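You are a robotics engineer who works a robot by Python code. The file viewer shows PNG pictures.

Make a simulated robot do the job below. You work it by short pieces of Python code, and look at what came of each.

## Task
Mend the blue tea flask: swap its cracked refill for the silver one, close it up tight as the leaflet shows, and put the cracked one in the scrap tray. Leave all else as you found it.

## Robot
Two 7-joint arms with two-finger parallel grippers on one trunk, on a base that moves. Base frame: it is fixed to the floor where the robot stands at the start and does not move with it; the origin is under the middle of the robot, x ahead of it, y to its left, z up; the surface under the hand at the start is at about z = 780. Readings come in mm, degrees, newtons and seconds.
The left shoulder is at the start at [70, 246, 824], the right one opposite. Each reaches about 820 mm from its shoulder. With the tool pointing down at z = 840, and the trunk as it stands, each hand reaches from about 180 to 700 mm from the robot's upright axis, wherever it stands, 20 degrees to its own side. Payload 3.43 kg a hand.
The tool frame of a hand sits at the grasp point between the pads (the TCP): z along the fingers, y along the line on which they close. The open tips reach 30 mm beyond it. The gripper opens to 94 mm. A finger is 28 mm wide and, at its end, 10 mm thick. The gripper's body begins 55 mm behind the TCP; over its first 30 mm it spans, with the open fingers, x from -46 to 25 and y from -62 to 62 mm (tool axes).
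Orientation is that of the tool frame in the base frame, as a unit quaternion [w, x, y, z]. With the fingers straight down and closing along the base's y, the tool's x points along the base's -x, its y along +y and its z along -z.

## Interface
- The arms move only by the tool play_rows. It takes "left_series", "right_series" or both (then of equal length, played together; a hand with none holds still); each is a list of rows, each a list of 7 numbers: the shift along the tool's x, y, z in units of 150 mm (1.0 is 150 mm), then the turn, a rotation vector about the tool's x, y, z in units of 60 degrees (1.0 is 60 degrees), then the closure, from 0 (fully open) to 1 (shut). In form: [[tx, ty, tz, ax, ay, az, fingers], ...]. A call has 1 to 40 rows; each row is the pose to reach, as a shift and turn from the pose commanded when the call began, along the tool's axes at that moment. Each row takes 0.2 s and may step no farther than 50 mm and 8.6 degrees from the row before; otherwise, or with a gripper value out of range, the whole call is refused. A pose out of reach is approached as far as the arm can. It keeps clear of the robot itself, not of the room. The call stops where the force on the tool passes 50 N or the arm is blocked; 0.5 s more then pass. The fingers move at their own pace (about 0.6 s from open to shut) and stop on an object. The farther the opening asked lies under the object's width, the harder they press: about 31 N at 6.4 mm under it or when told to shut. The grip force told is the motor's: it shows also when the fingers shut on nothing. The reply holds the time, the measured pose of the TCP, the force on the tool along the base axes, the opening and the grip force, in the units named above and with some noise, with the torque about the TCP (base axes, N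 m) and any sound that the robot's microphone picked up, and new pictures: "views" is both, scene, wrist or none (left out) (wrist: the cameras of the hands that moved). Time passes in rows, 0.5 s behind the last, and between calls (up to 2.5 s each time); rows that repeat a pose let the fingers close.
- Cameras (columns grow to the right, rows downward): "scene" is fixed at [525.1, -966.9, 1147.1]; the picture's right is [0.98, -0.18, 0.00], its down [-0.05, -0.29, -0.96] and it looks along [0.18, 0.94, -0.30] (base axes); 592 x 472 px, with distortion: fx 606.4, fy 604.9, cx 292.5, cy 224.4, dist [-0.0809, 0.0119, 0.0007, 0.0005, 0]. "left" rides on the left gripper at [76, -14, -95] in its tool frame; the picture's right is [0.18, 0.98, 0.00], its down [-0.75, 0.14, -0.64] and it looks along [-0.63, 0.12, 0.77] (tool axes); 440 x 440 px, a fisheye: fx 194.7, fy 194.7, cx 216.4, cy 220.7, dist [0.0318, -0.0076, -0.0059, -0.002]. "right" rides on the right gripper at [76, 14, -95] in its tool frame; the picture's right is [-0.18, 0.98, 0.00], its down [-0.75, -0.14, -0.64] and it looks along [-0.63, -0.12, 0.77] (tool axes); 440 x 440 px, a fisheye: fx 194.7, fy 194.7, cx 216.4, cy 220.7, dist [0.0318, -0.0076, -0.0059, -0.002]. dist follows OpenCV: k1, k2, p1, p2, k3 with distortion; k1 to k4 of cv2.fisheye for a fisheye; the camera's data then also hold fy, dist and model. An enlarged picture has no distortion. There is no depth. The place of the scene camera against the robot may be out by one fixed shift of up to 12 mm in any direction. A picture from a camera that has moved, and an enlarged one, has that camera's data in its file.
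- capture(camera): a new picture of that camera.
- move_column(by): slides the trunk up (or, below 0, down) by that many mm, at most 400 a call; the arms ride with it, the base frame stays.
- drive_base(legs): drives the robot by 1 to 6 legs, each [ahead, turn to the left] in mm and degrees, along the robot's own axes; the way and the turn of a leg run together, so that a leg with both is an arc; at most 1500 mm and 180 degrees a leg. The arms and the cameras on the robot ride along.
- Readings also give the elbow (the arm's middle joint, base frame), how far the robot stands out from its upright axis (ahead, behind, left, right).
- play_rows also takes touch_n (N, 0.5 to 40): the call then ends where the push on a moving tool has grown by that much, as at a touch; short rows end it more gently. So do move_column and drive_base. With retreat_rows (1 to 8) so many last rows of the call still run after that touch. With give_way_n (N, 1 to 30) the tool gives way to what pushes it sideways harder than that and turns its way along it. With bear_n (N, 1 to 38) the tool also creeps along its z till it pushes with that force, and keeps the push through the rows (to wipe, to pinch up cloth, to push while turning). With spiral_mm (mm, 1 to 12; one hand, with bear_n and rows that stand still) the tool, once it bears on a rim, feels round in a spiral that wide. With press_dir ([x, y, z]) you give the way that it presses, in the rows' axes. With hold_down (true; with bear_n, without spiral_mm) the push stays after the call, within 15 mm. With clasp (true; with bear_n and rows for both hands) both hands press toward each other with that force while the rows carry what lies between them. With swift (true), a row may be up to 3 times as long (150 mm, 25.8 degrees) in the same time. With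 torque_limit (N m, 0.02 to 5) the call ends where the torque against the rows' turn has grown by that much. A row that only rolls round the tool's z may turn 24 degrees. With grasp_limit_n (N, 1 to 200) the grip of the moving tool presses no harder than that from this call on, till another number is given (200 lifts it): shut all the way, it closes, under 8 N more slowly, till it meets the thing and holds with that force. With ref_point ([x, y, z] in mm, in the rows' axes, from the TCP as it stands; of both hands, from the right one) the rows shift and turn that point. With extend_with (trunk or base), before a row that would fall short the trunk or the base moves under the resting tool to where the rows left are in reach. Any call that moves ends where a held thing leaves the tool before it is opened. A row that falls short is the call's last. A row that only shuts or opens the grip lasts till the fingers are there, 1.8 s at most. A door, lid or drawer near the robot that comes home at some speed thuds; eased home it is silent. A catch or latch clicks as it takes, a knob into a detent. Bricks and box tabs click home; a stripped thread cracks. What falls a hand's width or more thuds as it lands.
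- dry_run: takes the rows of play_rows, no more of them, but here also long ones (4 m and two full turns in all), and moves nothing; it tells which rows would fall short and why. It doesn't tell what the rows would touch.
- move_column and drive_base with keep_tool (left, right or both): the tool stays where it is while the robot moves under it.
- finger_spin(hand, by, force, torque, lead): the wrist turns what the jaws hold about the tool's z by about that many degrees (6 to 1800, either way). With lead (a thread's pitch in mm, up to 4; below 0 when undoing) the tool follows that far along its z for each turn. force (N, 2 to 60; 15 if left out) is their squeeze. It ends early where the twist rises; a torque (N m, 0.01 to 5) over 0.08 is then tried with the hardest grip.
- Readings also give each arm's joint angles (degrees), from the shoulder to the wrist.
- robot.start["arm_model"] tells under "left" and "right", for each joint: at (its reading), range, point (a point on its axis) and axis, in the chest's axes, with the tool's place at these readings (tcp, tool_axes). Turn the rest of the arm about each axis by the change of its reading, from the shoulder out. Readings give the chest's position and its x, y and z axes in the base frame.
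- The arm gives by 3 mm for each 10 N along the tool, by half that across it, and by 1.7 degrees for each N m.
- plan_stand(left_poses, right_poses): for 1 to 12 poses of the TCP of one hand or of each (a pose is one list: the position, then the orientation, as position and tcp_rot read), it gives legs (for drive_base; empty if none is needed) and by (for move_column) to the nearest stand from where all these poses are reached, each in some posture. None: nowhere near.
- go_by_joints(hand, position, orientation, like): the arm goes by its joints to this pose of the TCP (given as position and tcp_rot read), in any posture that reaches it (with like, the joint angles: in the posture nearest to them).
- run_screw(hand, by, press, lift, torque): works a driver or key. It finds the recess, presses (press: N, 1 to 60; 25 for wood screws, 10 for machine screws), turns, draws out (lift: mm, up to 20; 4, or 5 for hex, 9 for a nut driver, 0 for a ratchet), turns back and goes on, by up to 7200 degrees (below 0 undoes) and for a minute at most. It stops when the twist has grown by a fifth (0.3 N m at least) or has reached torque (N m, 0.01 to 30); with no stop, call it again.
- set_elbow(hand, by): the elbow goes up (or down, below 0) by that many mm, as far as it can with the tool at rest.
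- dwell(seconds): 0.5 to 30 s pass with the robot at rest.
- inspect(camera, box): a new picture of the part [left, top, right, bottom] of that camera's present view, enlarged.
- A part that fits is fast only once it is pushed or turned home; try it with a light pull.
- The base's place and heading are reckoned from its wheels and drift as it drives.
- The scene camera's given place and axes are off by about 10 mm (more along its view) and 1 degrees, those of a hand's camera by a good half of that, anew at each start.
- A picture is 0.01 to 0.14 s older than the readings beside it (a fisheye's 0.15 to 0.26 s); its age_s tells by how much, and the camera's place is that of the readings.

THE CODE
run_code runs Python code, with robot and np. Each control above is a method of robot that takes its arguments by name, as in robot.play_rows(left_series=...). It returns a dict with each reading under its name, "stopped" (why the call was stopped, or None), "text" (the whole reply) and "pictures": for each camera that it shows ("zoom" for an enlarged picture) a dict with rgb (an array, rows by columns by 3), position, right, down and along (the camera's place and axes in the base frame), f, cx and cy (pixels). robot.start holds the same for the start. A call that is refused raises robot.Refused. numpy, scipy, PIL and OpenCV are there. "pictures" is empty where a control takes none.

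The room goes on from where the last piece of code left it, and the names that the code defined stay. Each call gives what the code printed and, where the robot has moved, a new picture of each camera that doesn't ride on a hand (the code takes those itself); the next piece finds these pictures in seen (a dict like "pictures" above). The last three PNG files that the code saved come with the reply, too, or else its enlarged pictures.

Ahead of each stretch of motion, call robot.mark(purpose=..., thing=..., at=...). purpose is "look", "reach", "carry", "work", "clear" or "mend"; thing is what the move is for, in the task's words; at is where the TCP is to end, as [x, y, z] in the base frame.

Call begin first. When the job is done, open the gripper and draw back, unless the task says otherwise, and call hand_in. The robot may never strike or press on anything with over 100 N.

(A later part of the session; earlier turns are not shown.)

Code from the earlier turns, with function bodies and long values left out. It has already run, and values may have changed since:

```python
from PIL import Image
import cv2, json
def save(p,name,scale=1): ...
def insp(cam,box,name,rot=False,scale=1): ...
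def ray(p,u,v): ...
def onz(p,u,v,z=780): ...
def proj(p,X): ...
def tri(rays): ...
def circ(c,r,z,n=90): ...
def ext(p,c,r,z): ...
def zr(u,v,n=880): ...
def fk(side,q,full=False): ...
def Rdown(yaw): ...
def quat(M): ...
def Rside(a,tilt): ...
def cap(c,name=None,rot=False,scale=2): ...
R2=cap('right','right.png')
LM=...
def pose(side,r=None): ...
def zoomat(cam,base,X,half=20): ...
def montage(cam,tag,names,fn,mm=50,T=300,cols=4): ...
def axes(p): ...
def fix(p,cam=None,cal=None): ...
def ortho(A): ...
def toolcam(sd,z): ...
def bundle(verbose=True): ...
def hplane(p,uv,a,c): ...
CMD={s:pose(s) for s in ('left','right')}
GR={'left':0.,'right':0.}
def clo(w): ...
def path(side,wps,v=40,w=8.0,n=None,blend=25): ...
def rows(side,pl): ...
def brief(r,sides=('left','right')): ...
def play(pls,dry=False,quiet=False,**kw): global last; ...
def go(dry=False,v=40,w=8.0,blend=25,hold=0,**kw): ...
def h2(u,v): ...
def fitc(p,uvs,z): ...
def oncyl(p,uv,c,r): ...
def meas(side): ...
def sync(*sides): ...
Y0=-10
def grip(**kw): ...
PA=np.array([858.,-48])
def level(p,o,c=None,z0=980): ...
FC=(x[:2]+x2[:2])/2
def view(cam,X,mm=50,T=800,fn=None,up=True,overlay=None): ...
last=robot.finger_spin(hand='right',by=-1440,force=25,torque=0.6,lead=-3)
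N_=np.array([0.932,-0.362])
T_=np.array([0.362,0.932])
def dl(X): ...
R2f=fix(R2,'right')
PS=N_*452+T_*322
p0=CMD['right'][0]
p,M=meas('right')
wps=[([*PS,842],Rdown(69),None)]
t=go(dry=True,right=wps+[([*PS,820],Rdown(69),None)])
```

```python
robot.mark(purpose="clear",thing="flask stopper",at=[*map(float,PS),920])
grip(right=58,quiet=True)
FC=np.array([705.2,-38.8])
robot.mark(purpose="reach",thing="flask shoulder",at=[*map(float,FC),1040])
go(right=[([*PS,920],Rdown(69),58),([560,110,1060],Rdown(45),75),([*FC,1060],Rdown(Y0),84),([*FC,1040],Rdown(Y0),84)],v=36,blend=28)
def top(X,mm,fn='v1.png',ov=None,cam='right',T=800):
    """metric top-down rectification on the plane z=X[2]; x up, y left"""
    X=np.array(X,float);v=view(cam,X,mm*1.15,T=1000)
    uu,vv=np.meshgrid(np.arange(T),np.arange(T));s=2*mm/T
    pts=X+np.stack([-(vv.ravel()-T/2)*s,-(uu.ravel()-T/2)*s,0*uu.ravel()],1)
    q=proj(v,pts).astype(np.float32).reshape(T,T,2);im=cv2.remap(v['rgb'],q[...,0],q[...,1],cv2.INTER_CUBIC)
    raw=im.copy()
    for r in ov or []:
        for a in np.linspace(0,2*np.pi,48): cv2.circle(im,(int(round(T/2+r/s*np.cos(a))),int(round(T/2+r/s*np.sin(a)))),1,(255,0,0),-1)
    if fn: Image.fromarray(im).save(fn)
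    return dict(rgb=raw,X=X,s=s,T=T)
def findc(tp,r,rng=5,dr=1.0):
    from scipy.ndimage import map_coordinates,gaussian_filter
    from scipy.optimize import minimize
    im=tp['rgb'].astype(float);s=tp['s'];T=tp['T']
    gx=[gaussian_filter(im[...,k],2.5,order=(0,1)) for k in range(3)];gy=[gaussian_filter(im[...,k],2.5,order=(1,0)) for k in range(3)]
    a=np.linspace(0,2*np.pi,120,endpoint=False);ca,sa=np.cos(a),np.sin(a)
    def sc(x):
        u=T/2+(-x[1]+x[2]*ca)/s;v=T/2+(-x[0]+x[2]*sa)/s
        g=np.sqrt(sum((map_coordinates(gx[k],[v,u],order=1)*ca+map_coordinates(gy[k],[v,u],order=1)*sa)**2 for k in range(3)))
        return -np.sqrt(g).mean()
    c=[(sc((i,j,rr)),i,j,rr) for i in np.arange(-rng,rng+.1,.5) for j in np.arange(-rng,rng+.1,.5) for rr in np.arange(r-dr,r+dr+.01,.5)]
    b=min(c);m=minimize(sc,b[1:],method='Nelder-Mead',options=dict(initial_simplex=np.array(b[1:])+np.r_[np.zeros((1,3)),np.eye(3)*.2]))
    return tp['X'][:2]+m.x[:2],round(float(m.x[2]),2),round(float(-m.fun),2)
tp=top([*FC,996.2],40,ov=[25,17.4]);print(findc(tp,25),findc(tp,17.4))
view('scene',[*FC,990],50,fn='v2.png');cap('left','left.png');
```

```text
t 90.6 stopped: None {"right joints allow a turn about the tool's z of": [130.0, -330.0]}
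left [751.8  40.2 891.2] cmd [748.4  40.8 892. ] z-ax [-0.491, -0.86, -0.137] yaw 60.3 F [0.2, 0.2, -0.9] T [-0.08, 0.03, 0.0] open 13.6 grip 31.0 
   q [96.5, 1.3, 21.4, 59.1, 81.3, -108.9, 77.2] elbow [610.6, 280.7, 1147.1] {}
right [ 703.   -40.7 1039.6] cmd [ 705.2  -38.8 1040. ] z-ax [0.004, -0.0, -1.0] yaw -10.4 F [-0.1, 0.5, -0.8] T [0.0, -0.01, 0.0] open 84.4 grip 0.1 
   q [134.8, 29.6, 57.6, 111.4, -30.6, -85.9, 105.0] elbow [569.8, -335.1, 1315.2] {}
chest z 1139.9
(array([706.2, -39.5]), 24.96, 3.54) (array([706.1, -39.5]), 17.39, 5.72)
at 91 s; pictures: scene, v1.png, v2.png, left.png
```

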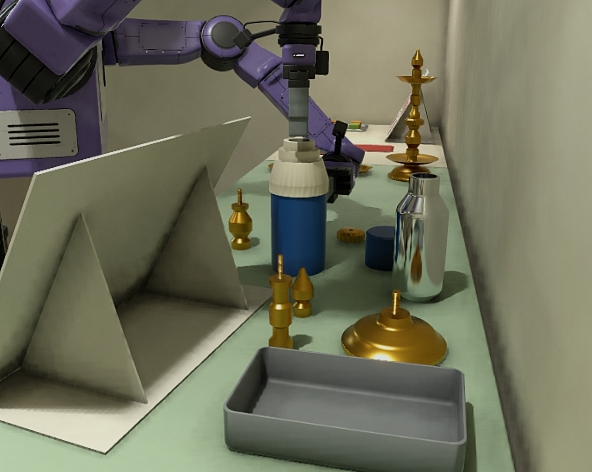

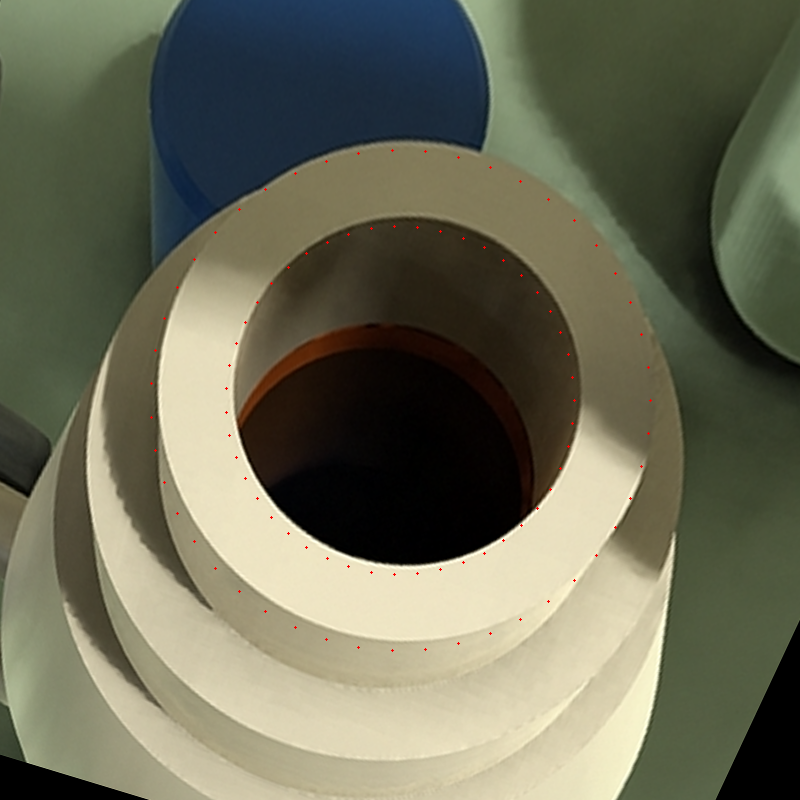

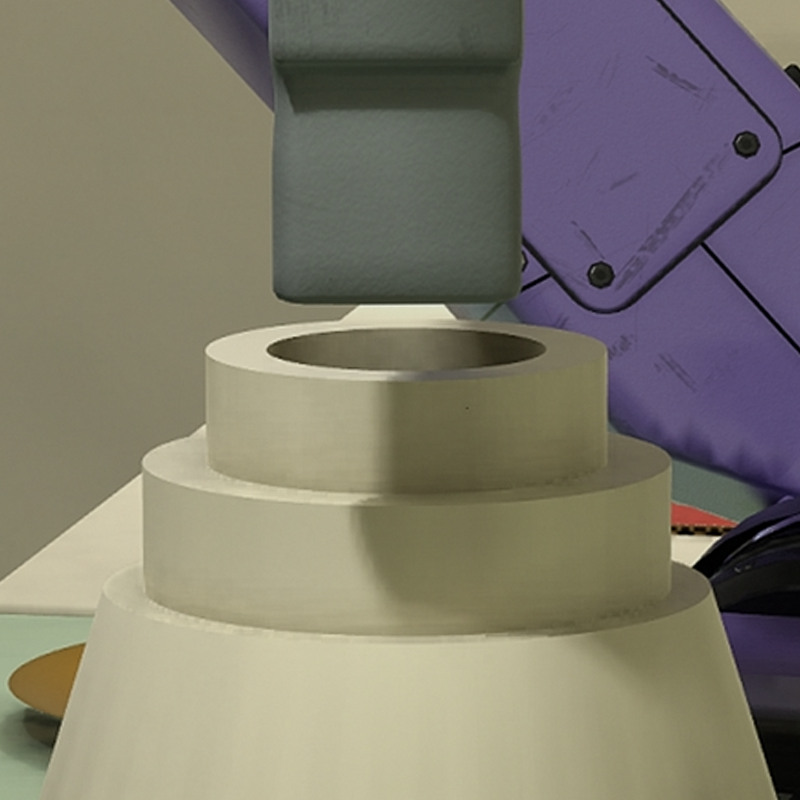

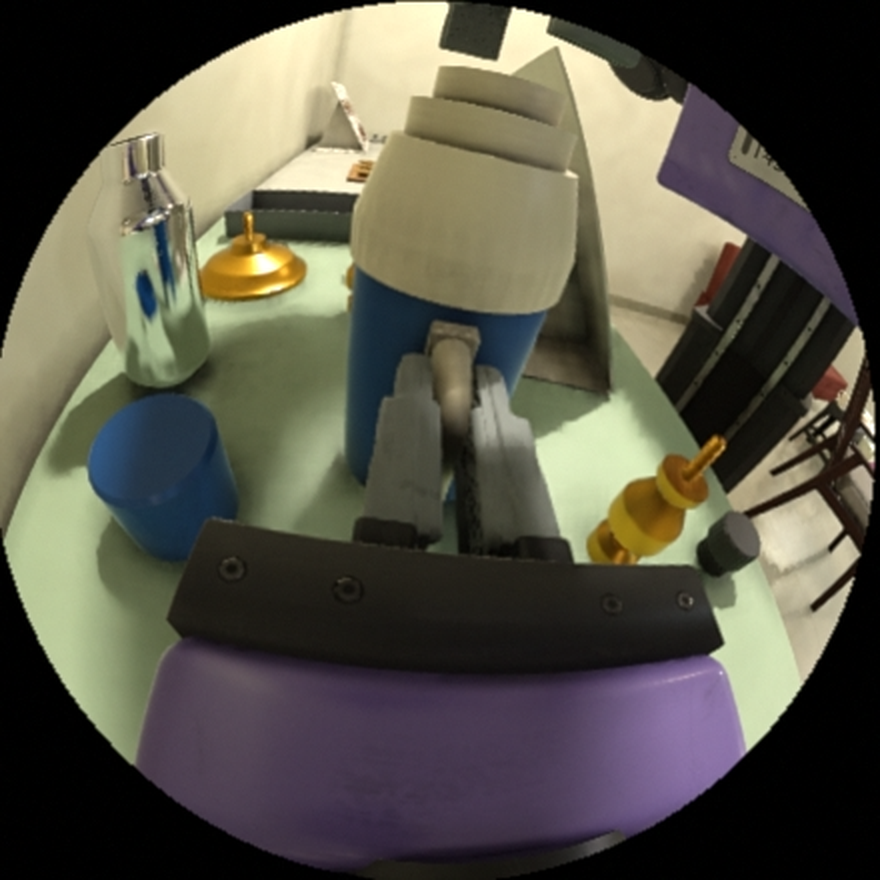

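```python
FC=np.array([705.8,-39.5])
sync('right');print(CMD['right'][0])
robot.mark(purpose="reach",thing="flask shoulder",at=[*map(float,FC),1000])
go(right=[([705.3,-39.7,1000],Rdown(Y0),80)],v=20)
REF1=view('scene',[*FC,960],70,T=1000,fn='v1.png')
p,M=meas('right')
if np.linalg.norm(p[:2]-FC)<2.2 and 998.5<p[2]<1002.5:
    robot.mark(purpose="work",thing="flask shoulder",at=[*map(float,FC),1004])
    last=robot.finger_spin(hand='right',by=-360,force=31,torque=1.5,lead=-3)
    brief(last)
    view('scene',[*FC,960],70,T=1000,fn='v2.png')
```

```text
[ 703.6  -40.5 1039.8]
t 91.8 stopped: None {"right joints allow a turn about the tool's z of": [130.0, -330.0]}
left [751.8  40.2 891.1] cmd [748.4  40.8 892. ] z-ax [-0.492, -0.86, -0.135] yaw 60.2 F [0.2, 0.9, 0.7] T [-0.07, 0.04, 0.01] open 13.6 grip 31.2 
   q [96.6, 1.3, 21.4, 59.3, 81.3, -108.9, 77.1] elbow [610.6, 280.7, 1147.1] {}
right [ 707.2  -38.3 1000.1] cmd [ 705.3  -39.7 1000. ] z-ax [0.0, 0.0, -1.0] yaw -10.0 F [-0.4, -0.2, 1.6] T [-0.01, 0.0, 0.0] open 80.4 grip 0.1 
   q [130.4, 28.7, 56.2, 112.1, -36.9, -81.1, 104.6] elbow [583.7, -329.2, 1299.1] {}
chest z 1139.9
t 104.8 stopped: None {'fingers rolled': -360.0, 'strokes': 3}
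left [751.6  40.1 891.2] cmd [748.4  40.8 892. ] z-ax [-0.494, -0.858, -0.142] yaw 60.1 F [0.2, -1.0, -0.8] T [0.05, 0.01, 0.07] open 13.6 grip 31.4 
   q [96.9, 1.2, 21.2, 59.5, 81.2, -108.5, 76.9] elbow [611.6, 276.8, 1146.1] {'left_mean force': [0.07, -0.49, 0.24]}
right [ 705.3  -39.7 1007.6] cmd [ 705.3  -39.7 1000. ] z-ax [-0.006, 0.005, -1.0] yaw 170.1 F [-0.4, 0.2, 0.5] T [0.02, -0.01, 0.02] open 80.8 grip 0.0 
   q [116.5, 35.2, 71.8, 112.1, -41.5, -96.0, -64.9] elbow [600.0, -357.2, 1244.4] {'right_mean force': [0.27, 0.15, -2.07]}
chest z 1139.6
at 105 s; pictures: scene, v1.png, v2.png
```

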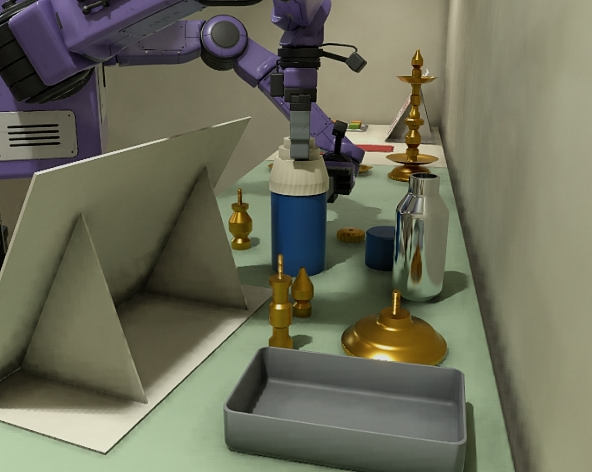

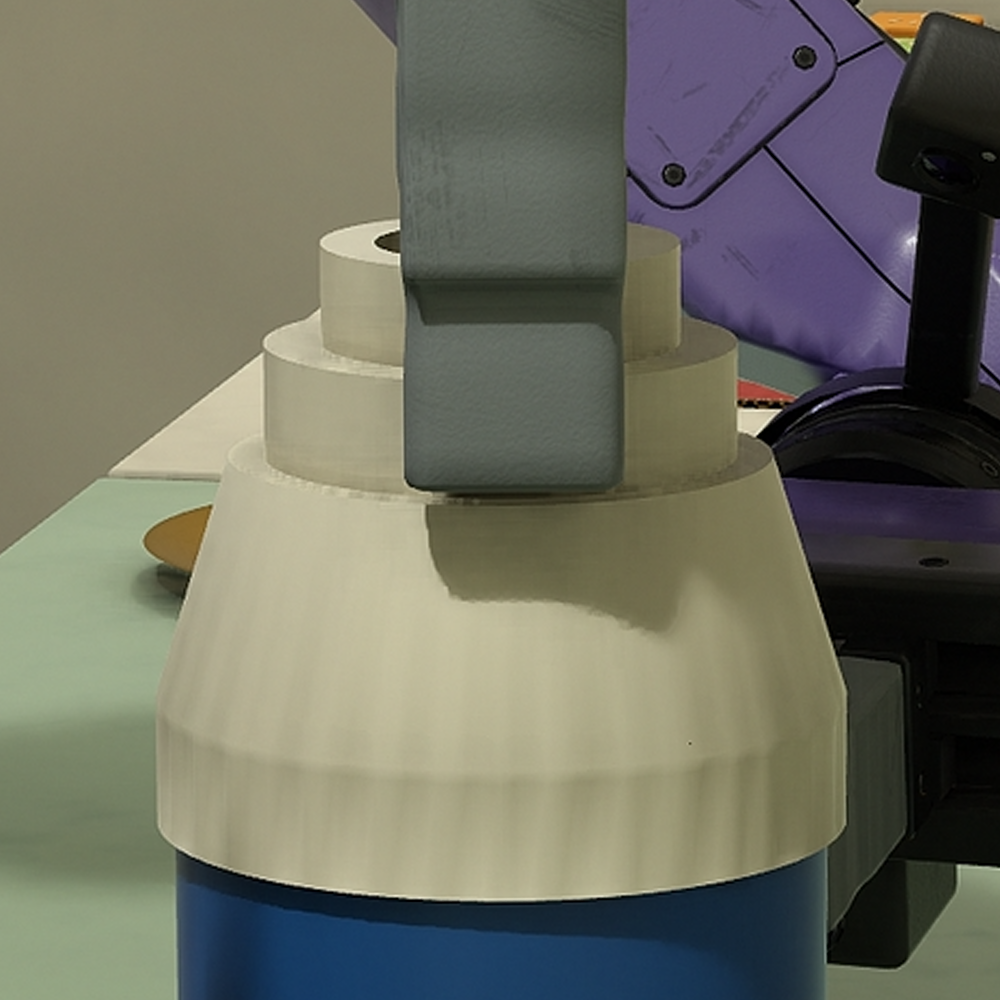

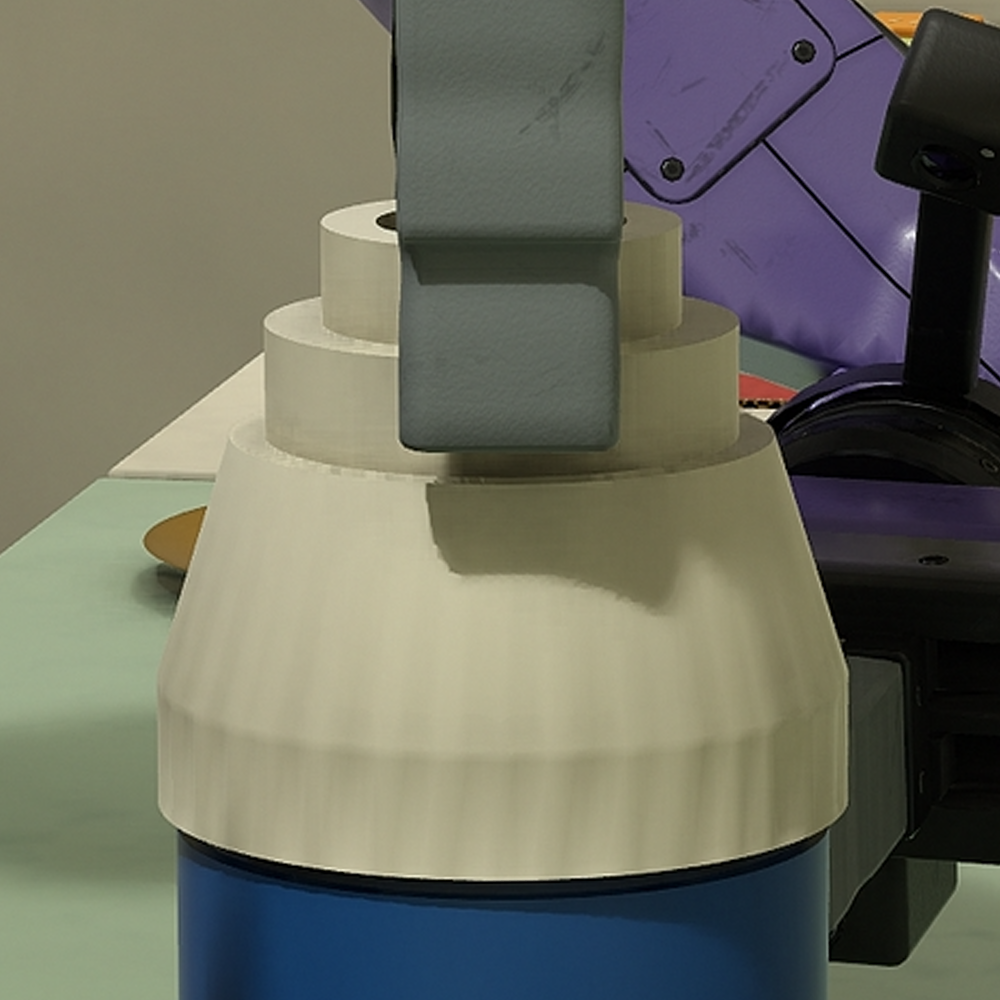

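```python
sync('right');GR['right']=clo(80.5)
p0=CMD['right'][0]
go(right=[([p0[0],p0[1],p0[2]-2],Rdown(80),None),([p0[0],p0[1],1003.5],Rdown(-10),None)],w=22,swift=True)
p,M=meas('right')
if np.linalg.norm(p[:2]-FC)<2.5 and 1001<p[2]<1007:
    last=robot.finger_spin(hand='right',by=-1260,force=31,torque=1.0,lead=-3)
    brief(last)
view('scene',[*FC,960],70,T=1000,fn='v2.png');
```

```text
t 107.4 stopped: None {"right joints allow a turn about the tool's z of": [130.0, -330.0]}
left [751.7  40.2 891.2] cmd [748.4  40.8 892. ] z-ax [-0.491, -0.86, -0.14] yaw 60.3 F [-0.2, 0.1, 0.2] T [0.07, -0.01, -0.02] open 13.6 grip 31.4 
   q [96.9, 1.2, 21.2, 59.5, 81.2, -108.5, 76.9] elbow [611.6, 276.8, 1146.1] {}
right [ 705.8  -40.1 1001. ] cmd [ 705.7  -39.8 1003.5] z-ax [-0.002, 0.0, -1.0] yaw -10.1 F [0.1, -0.4, 0.4] T [-0.03, 0.01, -0.01] open 80.8 grip 0.0 
   q [149.4, 12.1, 36.1, 112.3, -17.1, -62.0, 81.5] elbow [530.1, -258.5, 1374.6] {}
chest z 1139.6
t 137.5 stopped: it has come off its thread and is still held {'fingers rolled': -850.0, 'strokes': 5}
left [751.6  40.4 891.2] cmd [748.4  40.8 892. ] z-ax [-0.494, -0.859, -0.137] yaw 60.1 F [-0.7, -1.3, 1.0] T [-0.02, 0.04, -0.03] open 13.6 grip 31.0 
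   q [96.5, 1.2, 21.4, 59.1, 81.2, -108.9, 77.1] elbow [610.5, 275.9, 1147.9] {}
right [ 706.1  -37.6 1014.2] cmd [ 705.7  -39.8 1003.5] z-ax [-0.001, -0.002, -1.0] yaw -60.3 F [-0.6, 0.8, -0.4] T [-0.05, -0.01, 0.01] open 65.0 grip 30.6 
   q [85.3, 35.5, 105.2, 111.9, -42.3, -129.5, -172.5] elbow [622.8, -354.7, 1128.5] {}
chest z 1141.1
at 138 s; pictures: scene, v2.png
```

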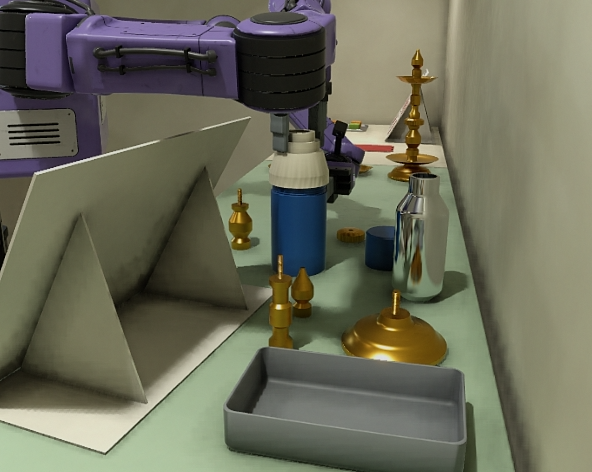

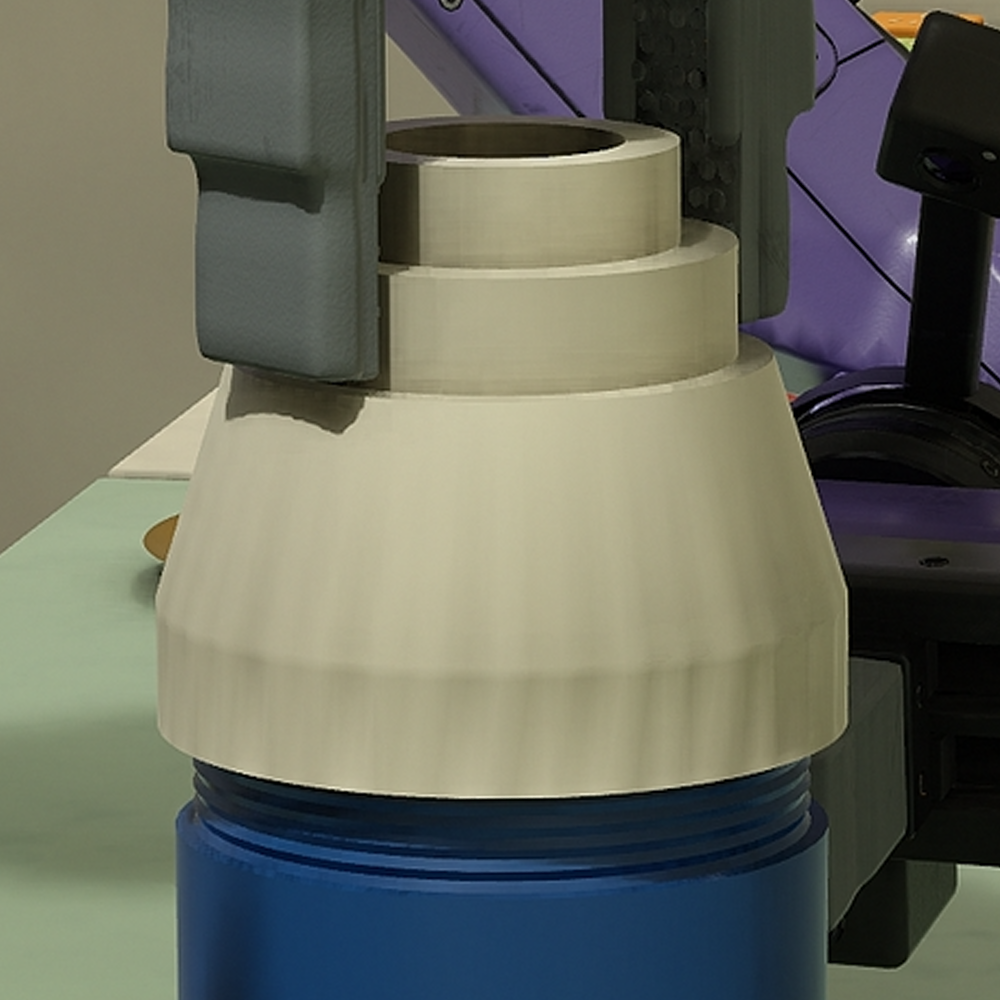

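```python
sync('right');GR['right']=1.0;SH_OFF=CMD['right']
PH=N_*465+T_*228
p0=CMD['right'][0];print(PH)
robot.mark(purpose="carry",thing="flask shoulder",at=[*map(float,PH),866])
go(right=[([705.8,-39,1088],Rdown(299.7),None)],v=16)
view('scene',[*FC,960],70,T=1000,fn='v2.png');view('left',[*FC,970],50,fn='v1.png');
```

```text
[515.9  44.2]
t 139.3 stopped: None {"right joints allow a turn about the tool's z of": [360.0, -20.0]}
left [751.6  40.4 891.2] cmd [748.4  40.8 892. ] z-ax [-0.493, -0.859, -0.136] yaw 60.1 F [0.2, -0.2, 0.2] T [0.03, 0.03, -0.03] open 13.6 grip 30.8 
   q [96.7, 1.3, 21.4, 59.3, 81.2, -108.8, 77.1] elbow [610.5, 275.9, 1147.9] {}
right [ 702.9  -37.6 1088.4] cmd [ 705.8  -39.  1088. ] z-ax [-0.001, -0.002, -1.0] yaw -60.3 F [1.0, 0.5, -0.9] T [-0.01, 0.0, 0.01] open 65.0 grip 30.9 
   q [97.3, 34.3, 104.9, 107.8, -27.7, -134.9, -168.8] elbow [622.0, -348.9, 1179.1] {}
chest z 1140.9
at 139 s; pictures: scene, v2.png, v1.png
```

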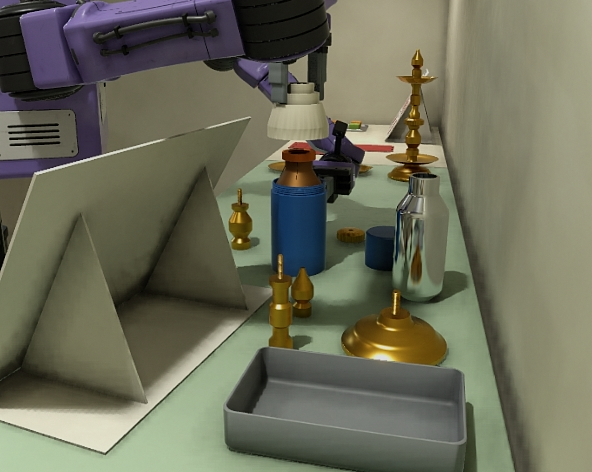

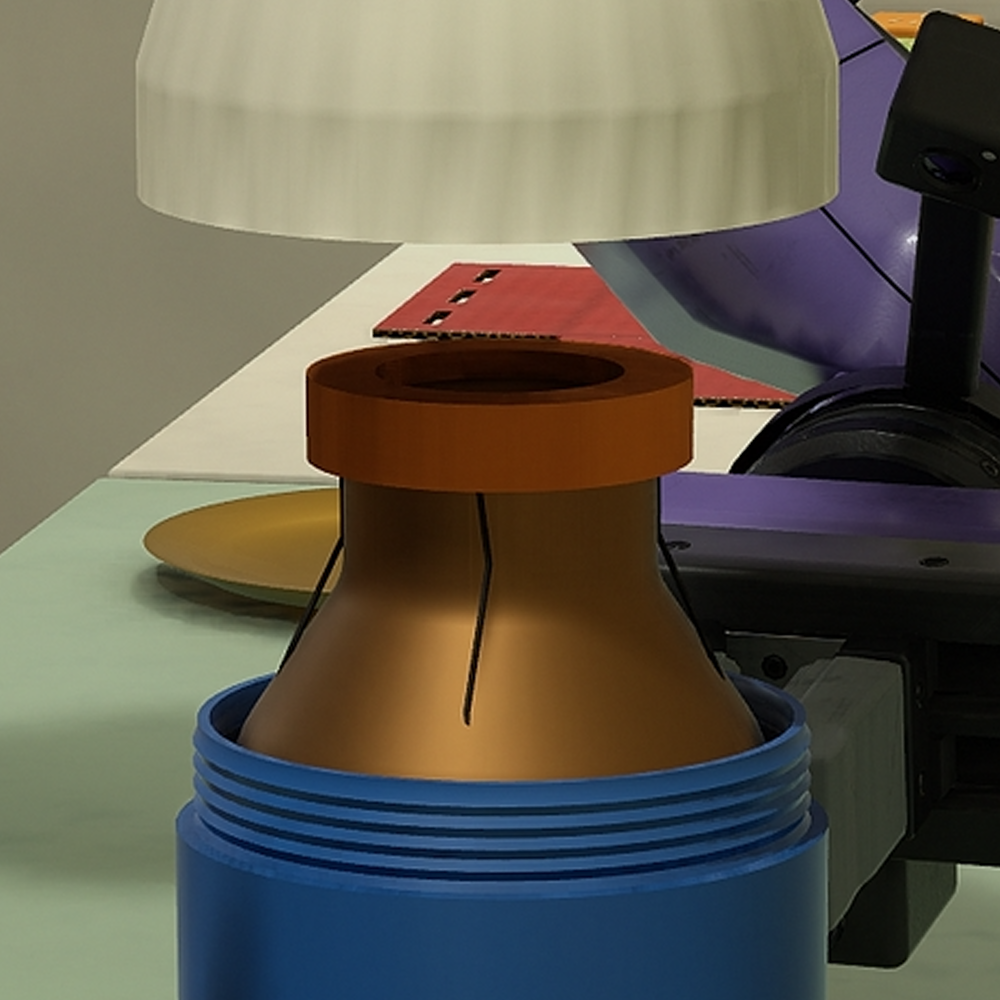

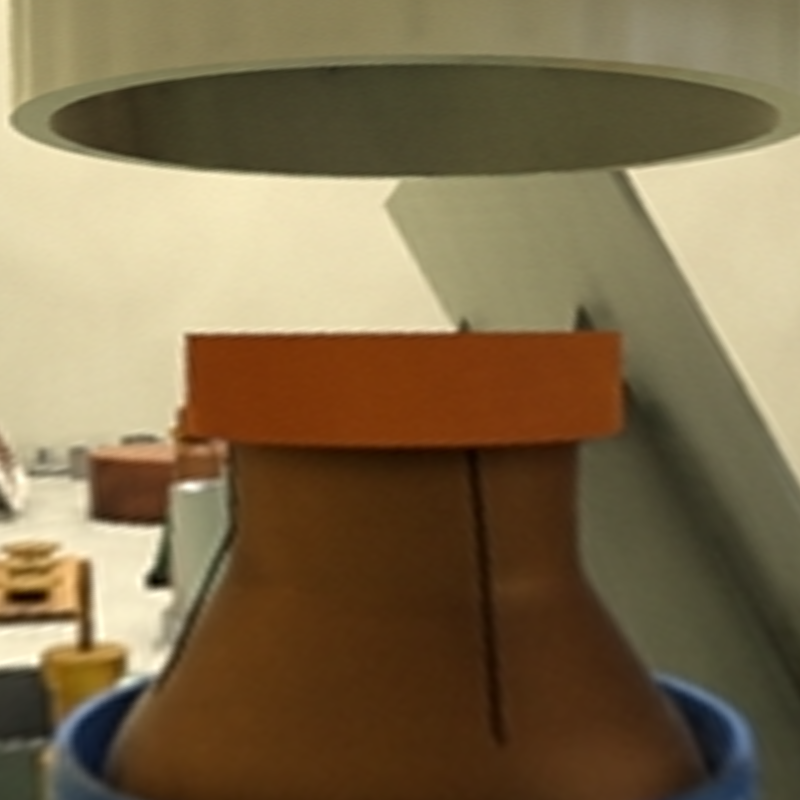

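```python
REF_RING=view('scene',[*FC,960],70,T=1000);REF_RING_L=view('left',[*FC,970],50)
wps=[([660,-5,1100],Rdown(220),None),([580,35,1090],Rdown(130),None),([*PH,1030],Rdown(69),None)]
t=go(dry=True,right=wps+[([*PH,860],Rdown(69),None)],v=22,w=16,blend=12)
if 'every row' in t:
    go(right=wps+[([*PH,879],Rdown(69),None)],v=24,w=16,blend=20,swift=True)
cap('left','left.png');
```

```text
dry {'right': 24} every row is in reach
t 144.2 stopped: None {"right joints allow a turn about the tool's z of": [0.0, -250.0]}
left [751.6  40.4 891.2] cmd [748.4  40.8 892. ] z-ax [-0.493, -0.859, -0.136] yaw 60.1 F [-0.4, 0.0, -1.6] T [-0.01, 0.06, -0.02] open 13.6 grip 31.5 
   q [96.7, 1.3, 21.3, 59.3, 81.2, -108.8, 77.1] elbow [610.5, 275.9, 1147.9] {}
right [513.5  43.8 878.1] cmd [515.9  44.2 879. ] z-ax [-0.001, 0.002, -1.0] yaw 69.1 F [-0.4, -0.3, -0.7] T [0.02, -0.04, -0.02] open 65.0 grip 31.0 
   q [146.8, -14.2, 52.6, 129.7, -37.6, -29.9, 37.0] elbow [518.1, -124.7, 1360.1] {}
chest z 1140.8
at 144 s; pictures: scene, left.png
```

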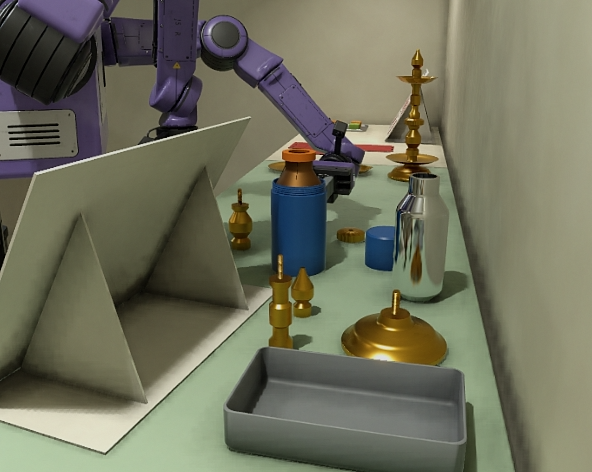

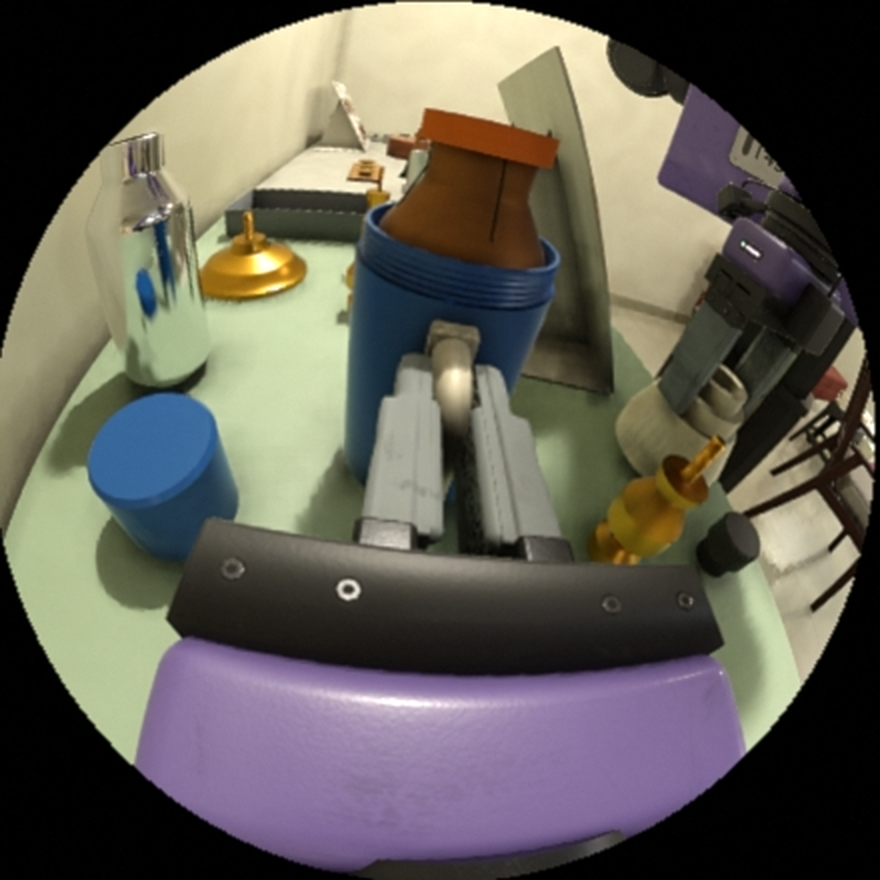

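```python
go(right=[([*PH,860],Rdown(69),None)],v=3,touch_n=3)
SH_PARK=meas('right')
if last['stopped'] and 862<SH_PARK[0][2]<871:
    robot.mark(purpose="clear",thing="flask shoulder",at=[*map(float,PH),930])
    grip(right=82,quiet=True)
    robot.mark(purpose="reach",thing="orange sealing ring",at=[*map(float,FC),1025])
    go(right=[([*CMD['right'][0][:2],940],Rdown(69),82),([540,45,1050],Rdown(35),78),([*FC,1045],Rdown(Y0),72),([*FC,1022],Rdown(Y0),72)],v=34,blend=28)
    tp=top([*FC,978],45,ov=[27,17.4]);print(findc(tp,27),findc(tp,17.4))
    view('scene',[*FC,970],50,fn='v2.png',overlay=[circ(FC,27,978,40),circ(FC,27,966,40),circ(FC,42.6,927,60)]);
```

```text
t 146.4 stopped: stopped in row 8 (right hand): the force on the tool changed by as much as was asked; the commanded pose now lies on the row's line, as far along as the tool got {"right joints allow a turn about the tool's z of": [0.0, -250.0], 'stopped in row 8 (right hand)': "the force on the tool changed by as much as was asked; the commanded pose now lies on the row's line, as far along as the tool got"}
left [751.6  40.5 891.2] cmd [748.4  40.8 892. ] z-ax [-0.492, -0.859, -0.139] yaw 60.2 F [0.6, -1.4, 0.4] T [0.0, 0.02, 0.03] open 13.6 grip 31.1 
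   q [96.5, 1.2, 21.3, 59.2, 81.2, -108.8, 77.1] elbow [610.5, 275.9, 1147.9] {}
right [513.1  43.4 864.3] cmd [513.1  43.4 864.3] z-ax [0.001, 0.003, -1.0] yaw 69.1 F [0.3, -0.3, 1.5] T [0.02, -0.05, 0.01] open 65.0 grip 30.7 
   q [141.8, -14.0, 51.7, 129.1, -47.4, -30.7, 45.3] elbow [536.7, -122.9, 1346.8] {}
chest z 1140.5
t 150.3 stopped: None {"right joints allow a turn about the tool's z of": [130.0, -330.0]}
left [751.7  40.5 891.2] cmd [748.4  40.8 892. ] z-ax [-0.49, -0.861, -0.138] yaw 60.4 F [-0.4, 1.1, -0.4] T [-0.01, 0.05, 0.03] open 13.6 grip 31.0 
   q [96.5, 1.2, 21.3, 59.1, 81.2, -108.9, 77.2] elbow [610.5, 275.9, 1147.9] {}
right [ 706.   -37.9 1023.1] cmd [ 705.8  -39.5 1022. ] z-ax [-0.0, -0.004, -1.0] yaw -10.1 F [0.3, -0.3, 0.6] T [0.01, -0.01, 0.04] open 72.8 grip 0.0 
   q [151.3, 12.5, 36.9, 111.3, -14.4, -65.6, 81.7] elbow [520.1, -262.7, 1381.5] {}
chest z 1140.5
(array([704.9, -39.5]), 26.91, 3.6) (array([704.9, -39.5]), 17.36, 3.51)
at 150 s; pictures: scene, v1.png, v2.png
```

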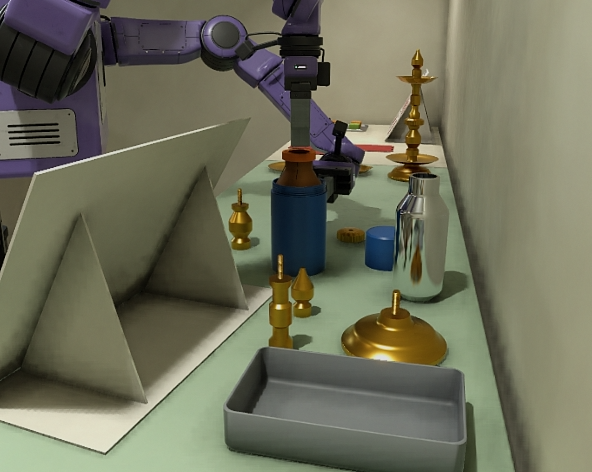

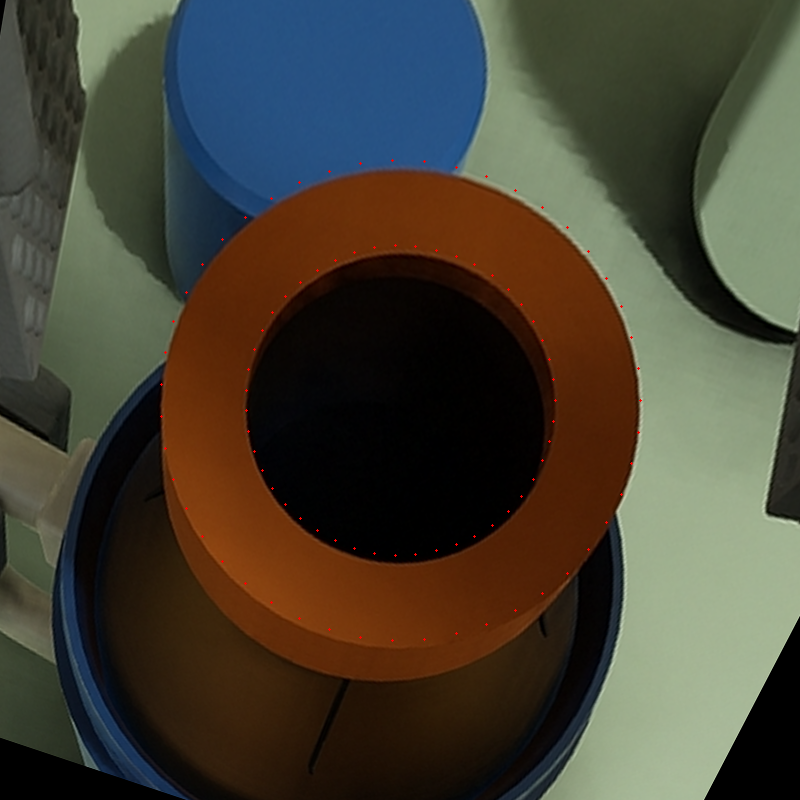

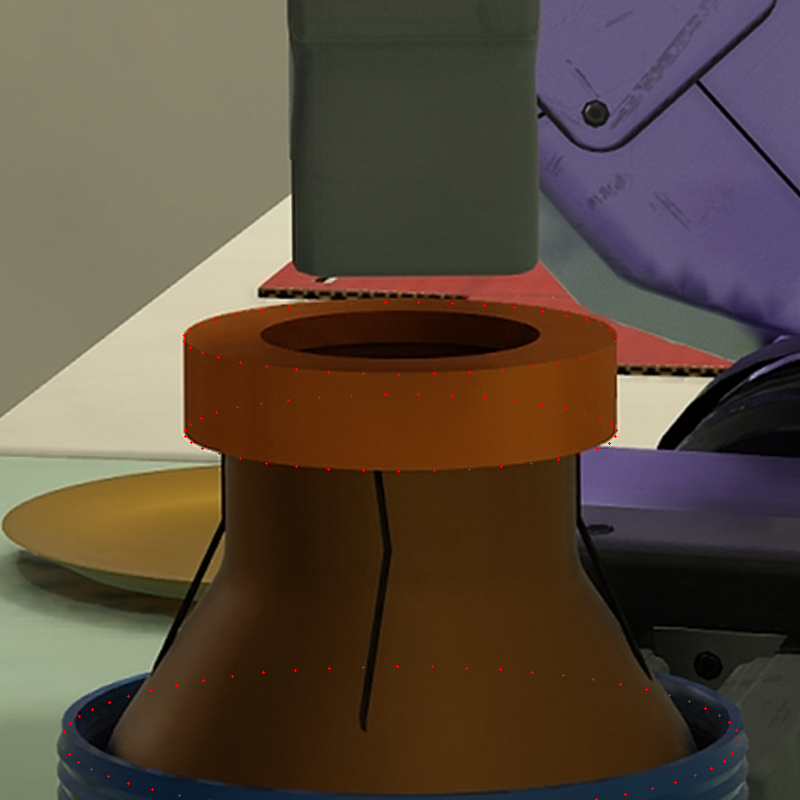

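```python
def shift(d,side='right'): return CMD[side][0]+np.array(d,float)
sync('right');print(CMD['right'][0])
p=shift([-1.3,-1.1,0]);p[2]=998
robot.mark(purpose="reach",thing="orange sealing ring",at=[*map(float,p)])
go(right=[(p,Rdown(Y0),66)],v=15)
grip(right=0,grasp_limit_n=20)
RING_ON=meas('right')
robot.mark(purpose="carry",thing="orange sealing ring",at=[565,203,812])
go(right=[(shift([0,0,18]),None,None)],v=4,touch_n=12)
view('scene',[*FC,970],50,fn='v2.png');view('left',[*FC,970],50,fn='v1.png');
```

```text
[ 706.1  -38.5 1023.1]
t 151.4 stopped: None {"right joints allow a turn about the tool's z of": [130.0, -330.0]}
left [751.7  40.5 891.2] cmd [748.4  40.8 892. ] z-ax [-0.49, -0.861, -0.137] yaw 60.3 F [-0.2, 0.3, 0.9] T [0.0, 0.06, -0.02] open 13.6 grip 31.1 
   q [96.5, 1.2, 21.3, 59.2, 81.2, -108.8, 77.1] elbow [610.5, 275.9, 1147.9] {}
right [704.4 -40.3 997.5] cmd [704.8 -39.6 998. ] z-ax [-0.002, 0.004, -1.0] yaw -10.1 F [-1.0, 0.3, -0.5] T [0.0, 0.02, 0.01] open 67.2 grip 0.0 
   q [149.3, 11.6, 35.4, 112.9, -17.4, -60.3, 80.7] elbow [530.1, -259.9, 1375.7] {}
chest z 1140.5
t 152.5 stopped: None {"right joints allow a turn about the tool's z of": [130.0, -330.0]}
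left [751.7  40.5 891.2] cmd [748.4  40.8 892. ] z-ax [-0.49, -0.861, -0.137] yaw 60.3 F [0.7, 0.4, 0.1] T [-0.01, 0.01, -0.03] open 13.6 grip 30.7 
   q [96.6, 1.2, 21.3, 59.2, 81.2, -108.8, 77.1] elbow [610.5, 275.9, 1147.9] {'left_mean force': [-0.22, 0.07, -0.12]}
right [704.7 -40.1 997.9] cmd [704.8 -39.6 998. ] z-ax [-0.002, 0.004, -1.0] yaw -10.1 F [-0.1, 0.5, 0.3] T [0.03, 0.01, -0.02] open 53.0 grip 18.4 
   q [149.3, 11.7, 35.4, 112.8, -17.3, -60.4, 80.6] elbow [530.1, -259.9, 1375.7] {'right_mean force': [0.05, 0.05, -0.05]}
chest z 1140.5
t 154.1 stopped: None {"right joints allow a turn about the tool's z of": [130.0, -330.0]}
left [751.7  40.5 891.2] cmd [748.4  40.8 892. ] z-ax [-0.49, -0.861, -0.137] yaw 60.3 F [-0.6, 0.4, 0.6] T [0.02, -0.02, 0.01] open 13.6 grip 30.8 
   q [96.6, 1.2, 21.3, 59.2, 81.2, -108.8, 77.1] elbow [610.5, 275.9, 1147.9] {}
right [ 705.4  -40.6 1015.4] cmd [ 704.8  -39.6 1016. ] z-ax [-0.002, 0.004, -1.0] yaw -10.2 F [-1.0, 0.0, -0.2] T [0.02, 0.0, -0.01] open 53.0 grip 17.6 
   q [150.8, 13.0, 36.5, 112.3, -15.8, -63.9, 81.4] elbow [525.8, -262.5, 1378.7] {}
chest z 1140.4
at 154 s; pictures: scene, v2.png, v1.png
```

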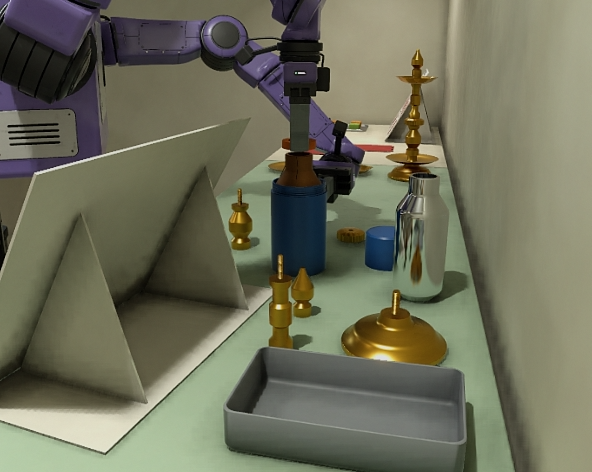

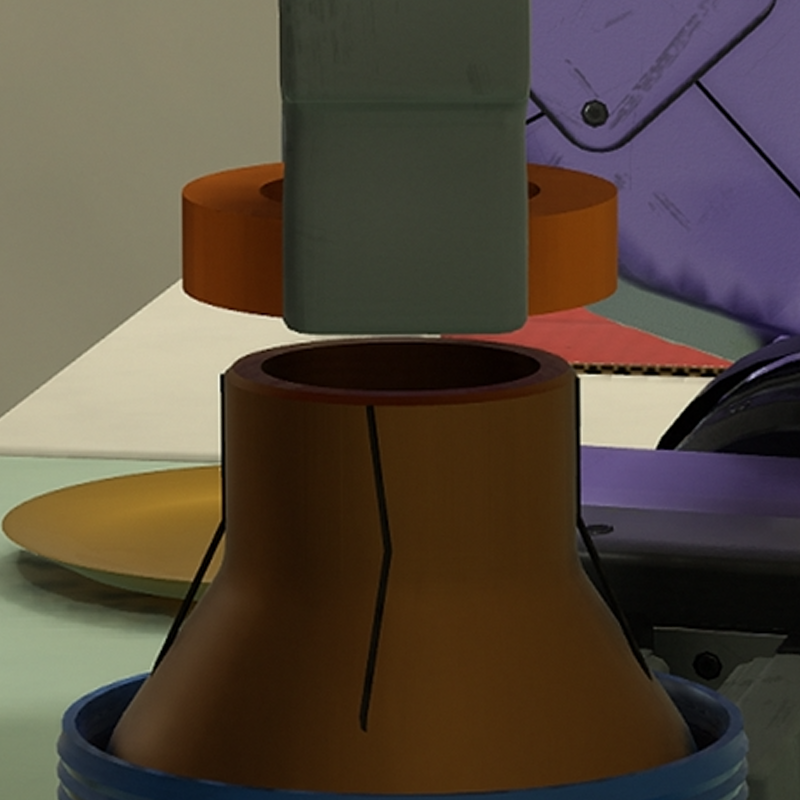

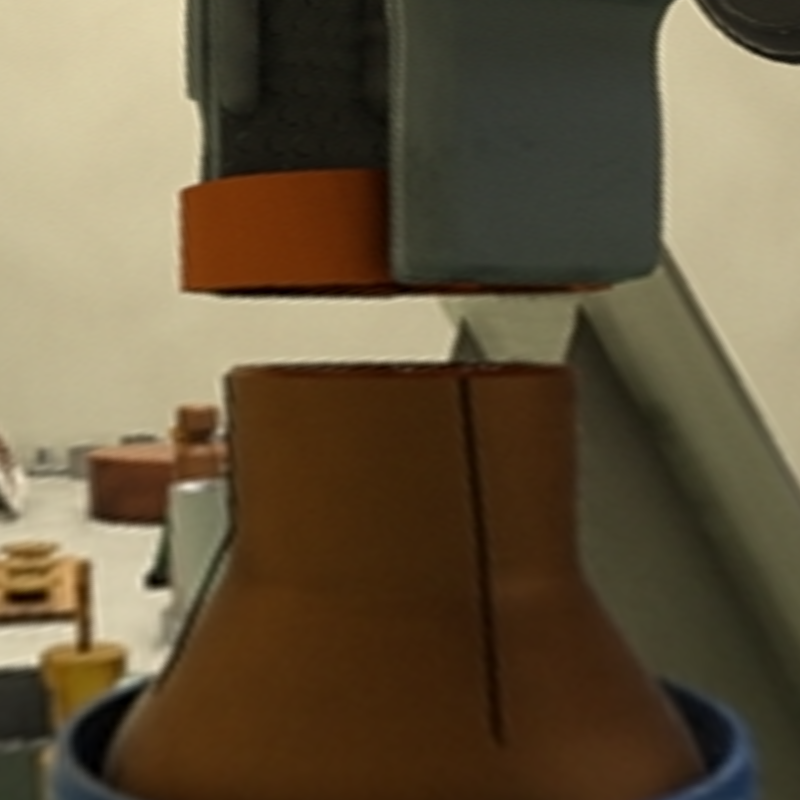

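```python
print(findc(top([*PA,838],50,fn=None,cam='left'),34,dr=1.5))
robot.mark(purpose="carry",thing="orange sealing ring",at=[858,-48,869])
go(right=[([715,-40,1040],Rdown(0),None),([*PA,1035],Rdown(45),None),([*PA,880],Rdown(45),None)],v=32,blend=25)
view('scene',[*PA,850],60,fn='v2.png');view('left',[*PA,850],60,fn='v1.png');
```

```text
(array([857.4, -43.9]), 36.1, 2.11)
t 157.3 stopped: None {"right joints allow a turn about the tool's z of": [190.0, -210.0]}
left [751.7  40.4 891.2] cmd [748.4  40.8 892. ] z-ax [-0.49, -0.861, -0.137] yaw 60.3 F [0.8, 0.3, -0.8] T [-0.02, 0.05, -0.01] open 13.6 grip 31.4 
   q [96.7, 1.2, 21.4, 59.2, 81.2, -108.8, 77.2] elbow [610.5, 275.9, 1147.9] {}
right [861.1 -49.2 880.9] cmd [858. -48. 880.] z-ax [0.0, 0.004, -1.0] yaw 45.0 F [-0.5, 0.4, -0.2] T [-0.03, 0.01, -0.01] open 53.0 grip 18.6 
   q [110.3, 12.9, 44.3, 73.1, -35.0, -71.0, 21.6] elbow [640.1, -250.3, 1218.8] {}
chest z 1140.6
at 157 s; pictures: scene, v2.png, v1.png
```

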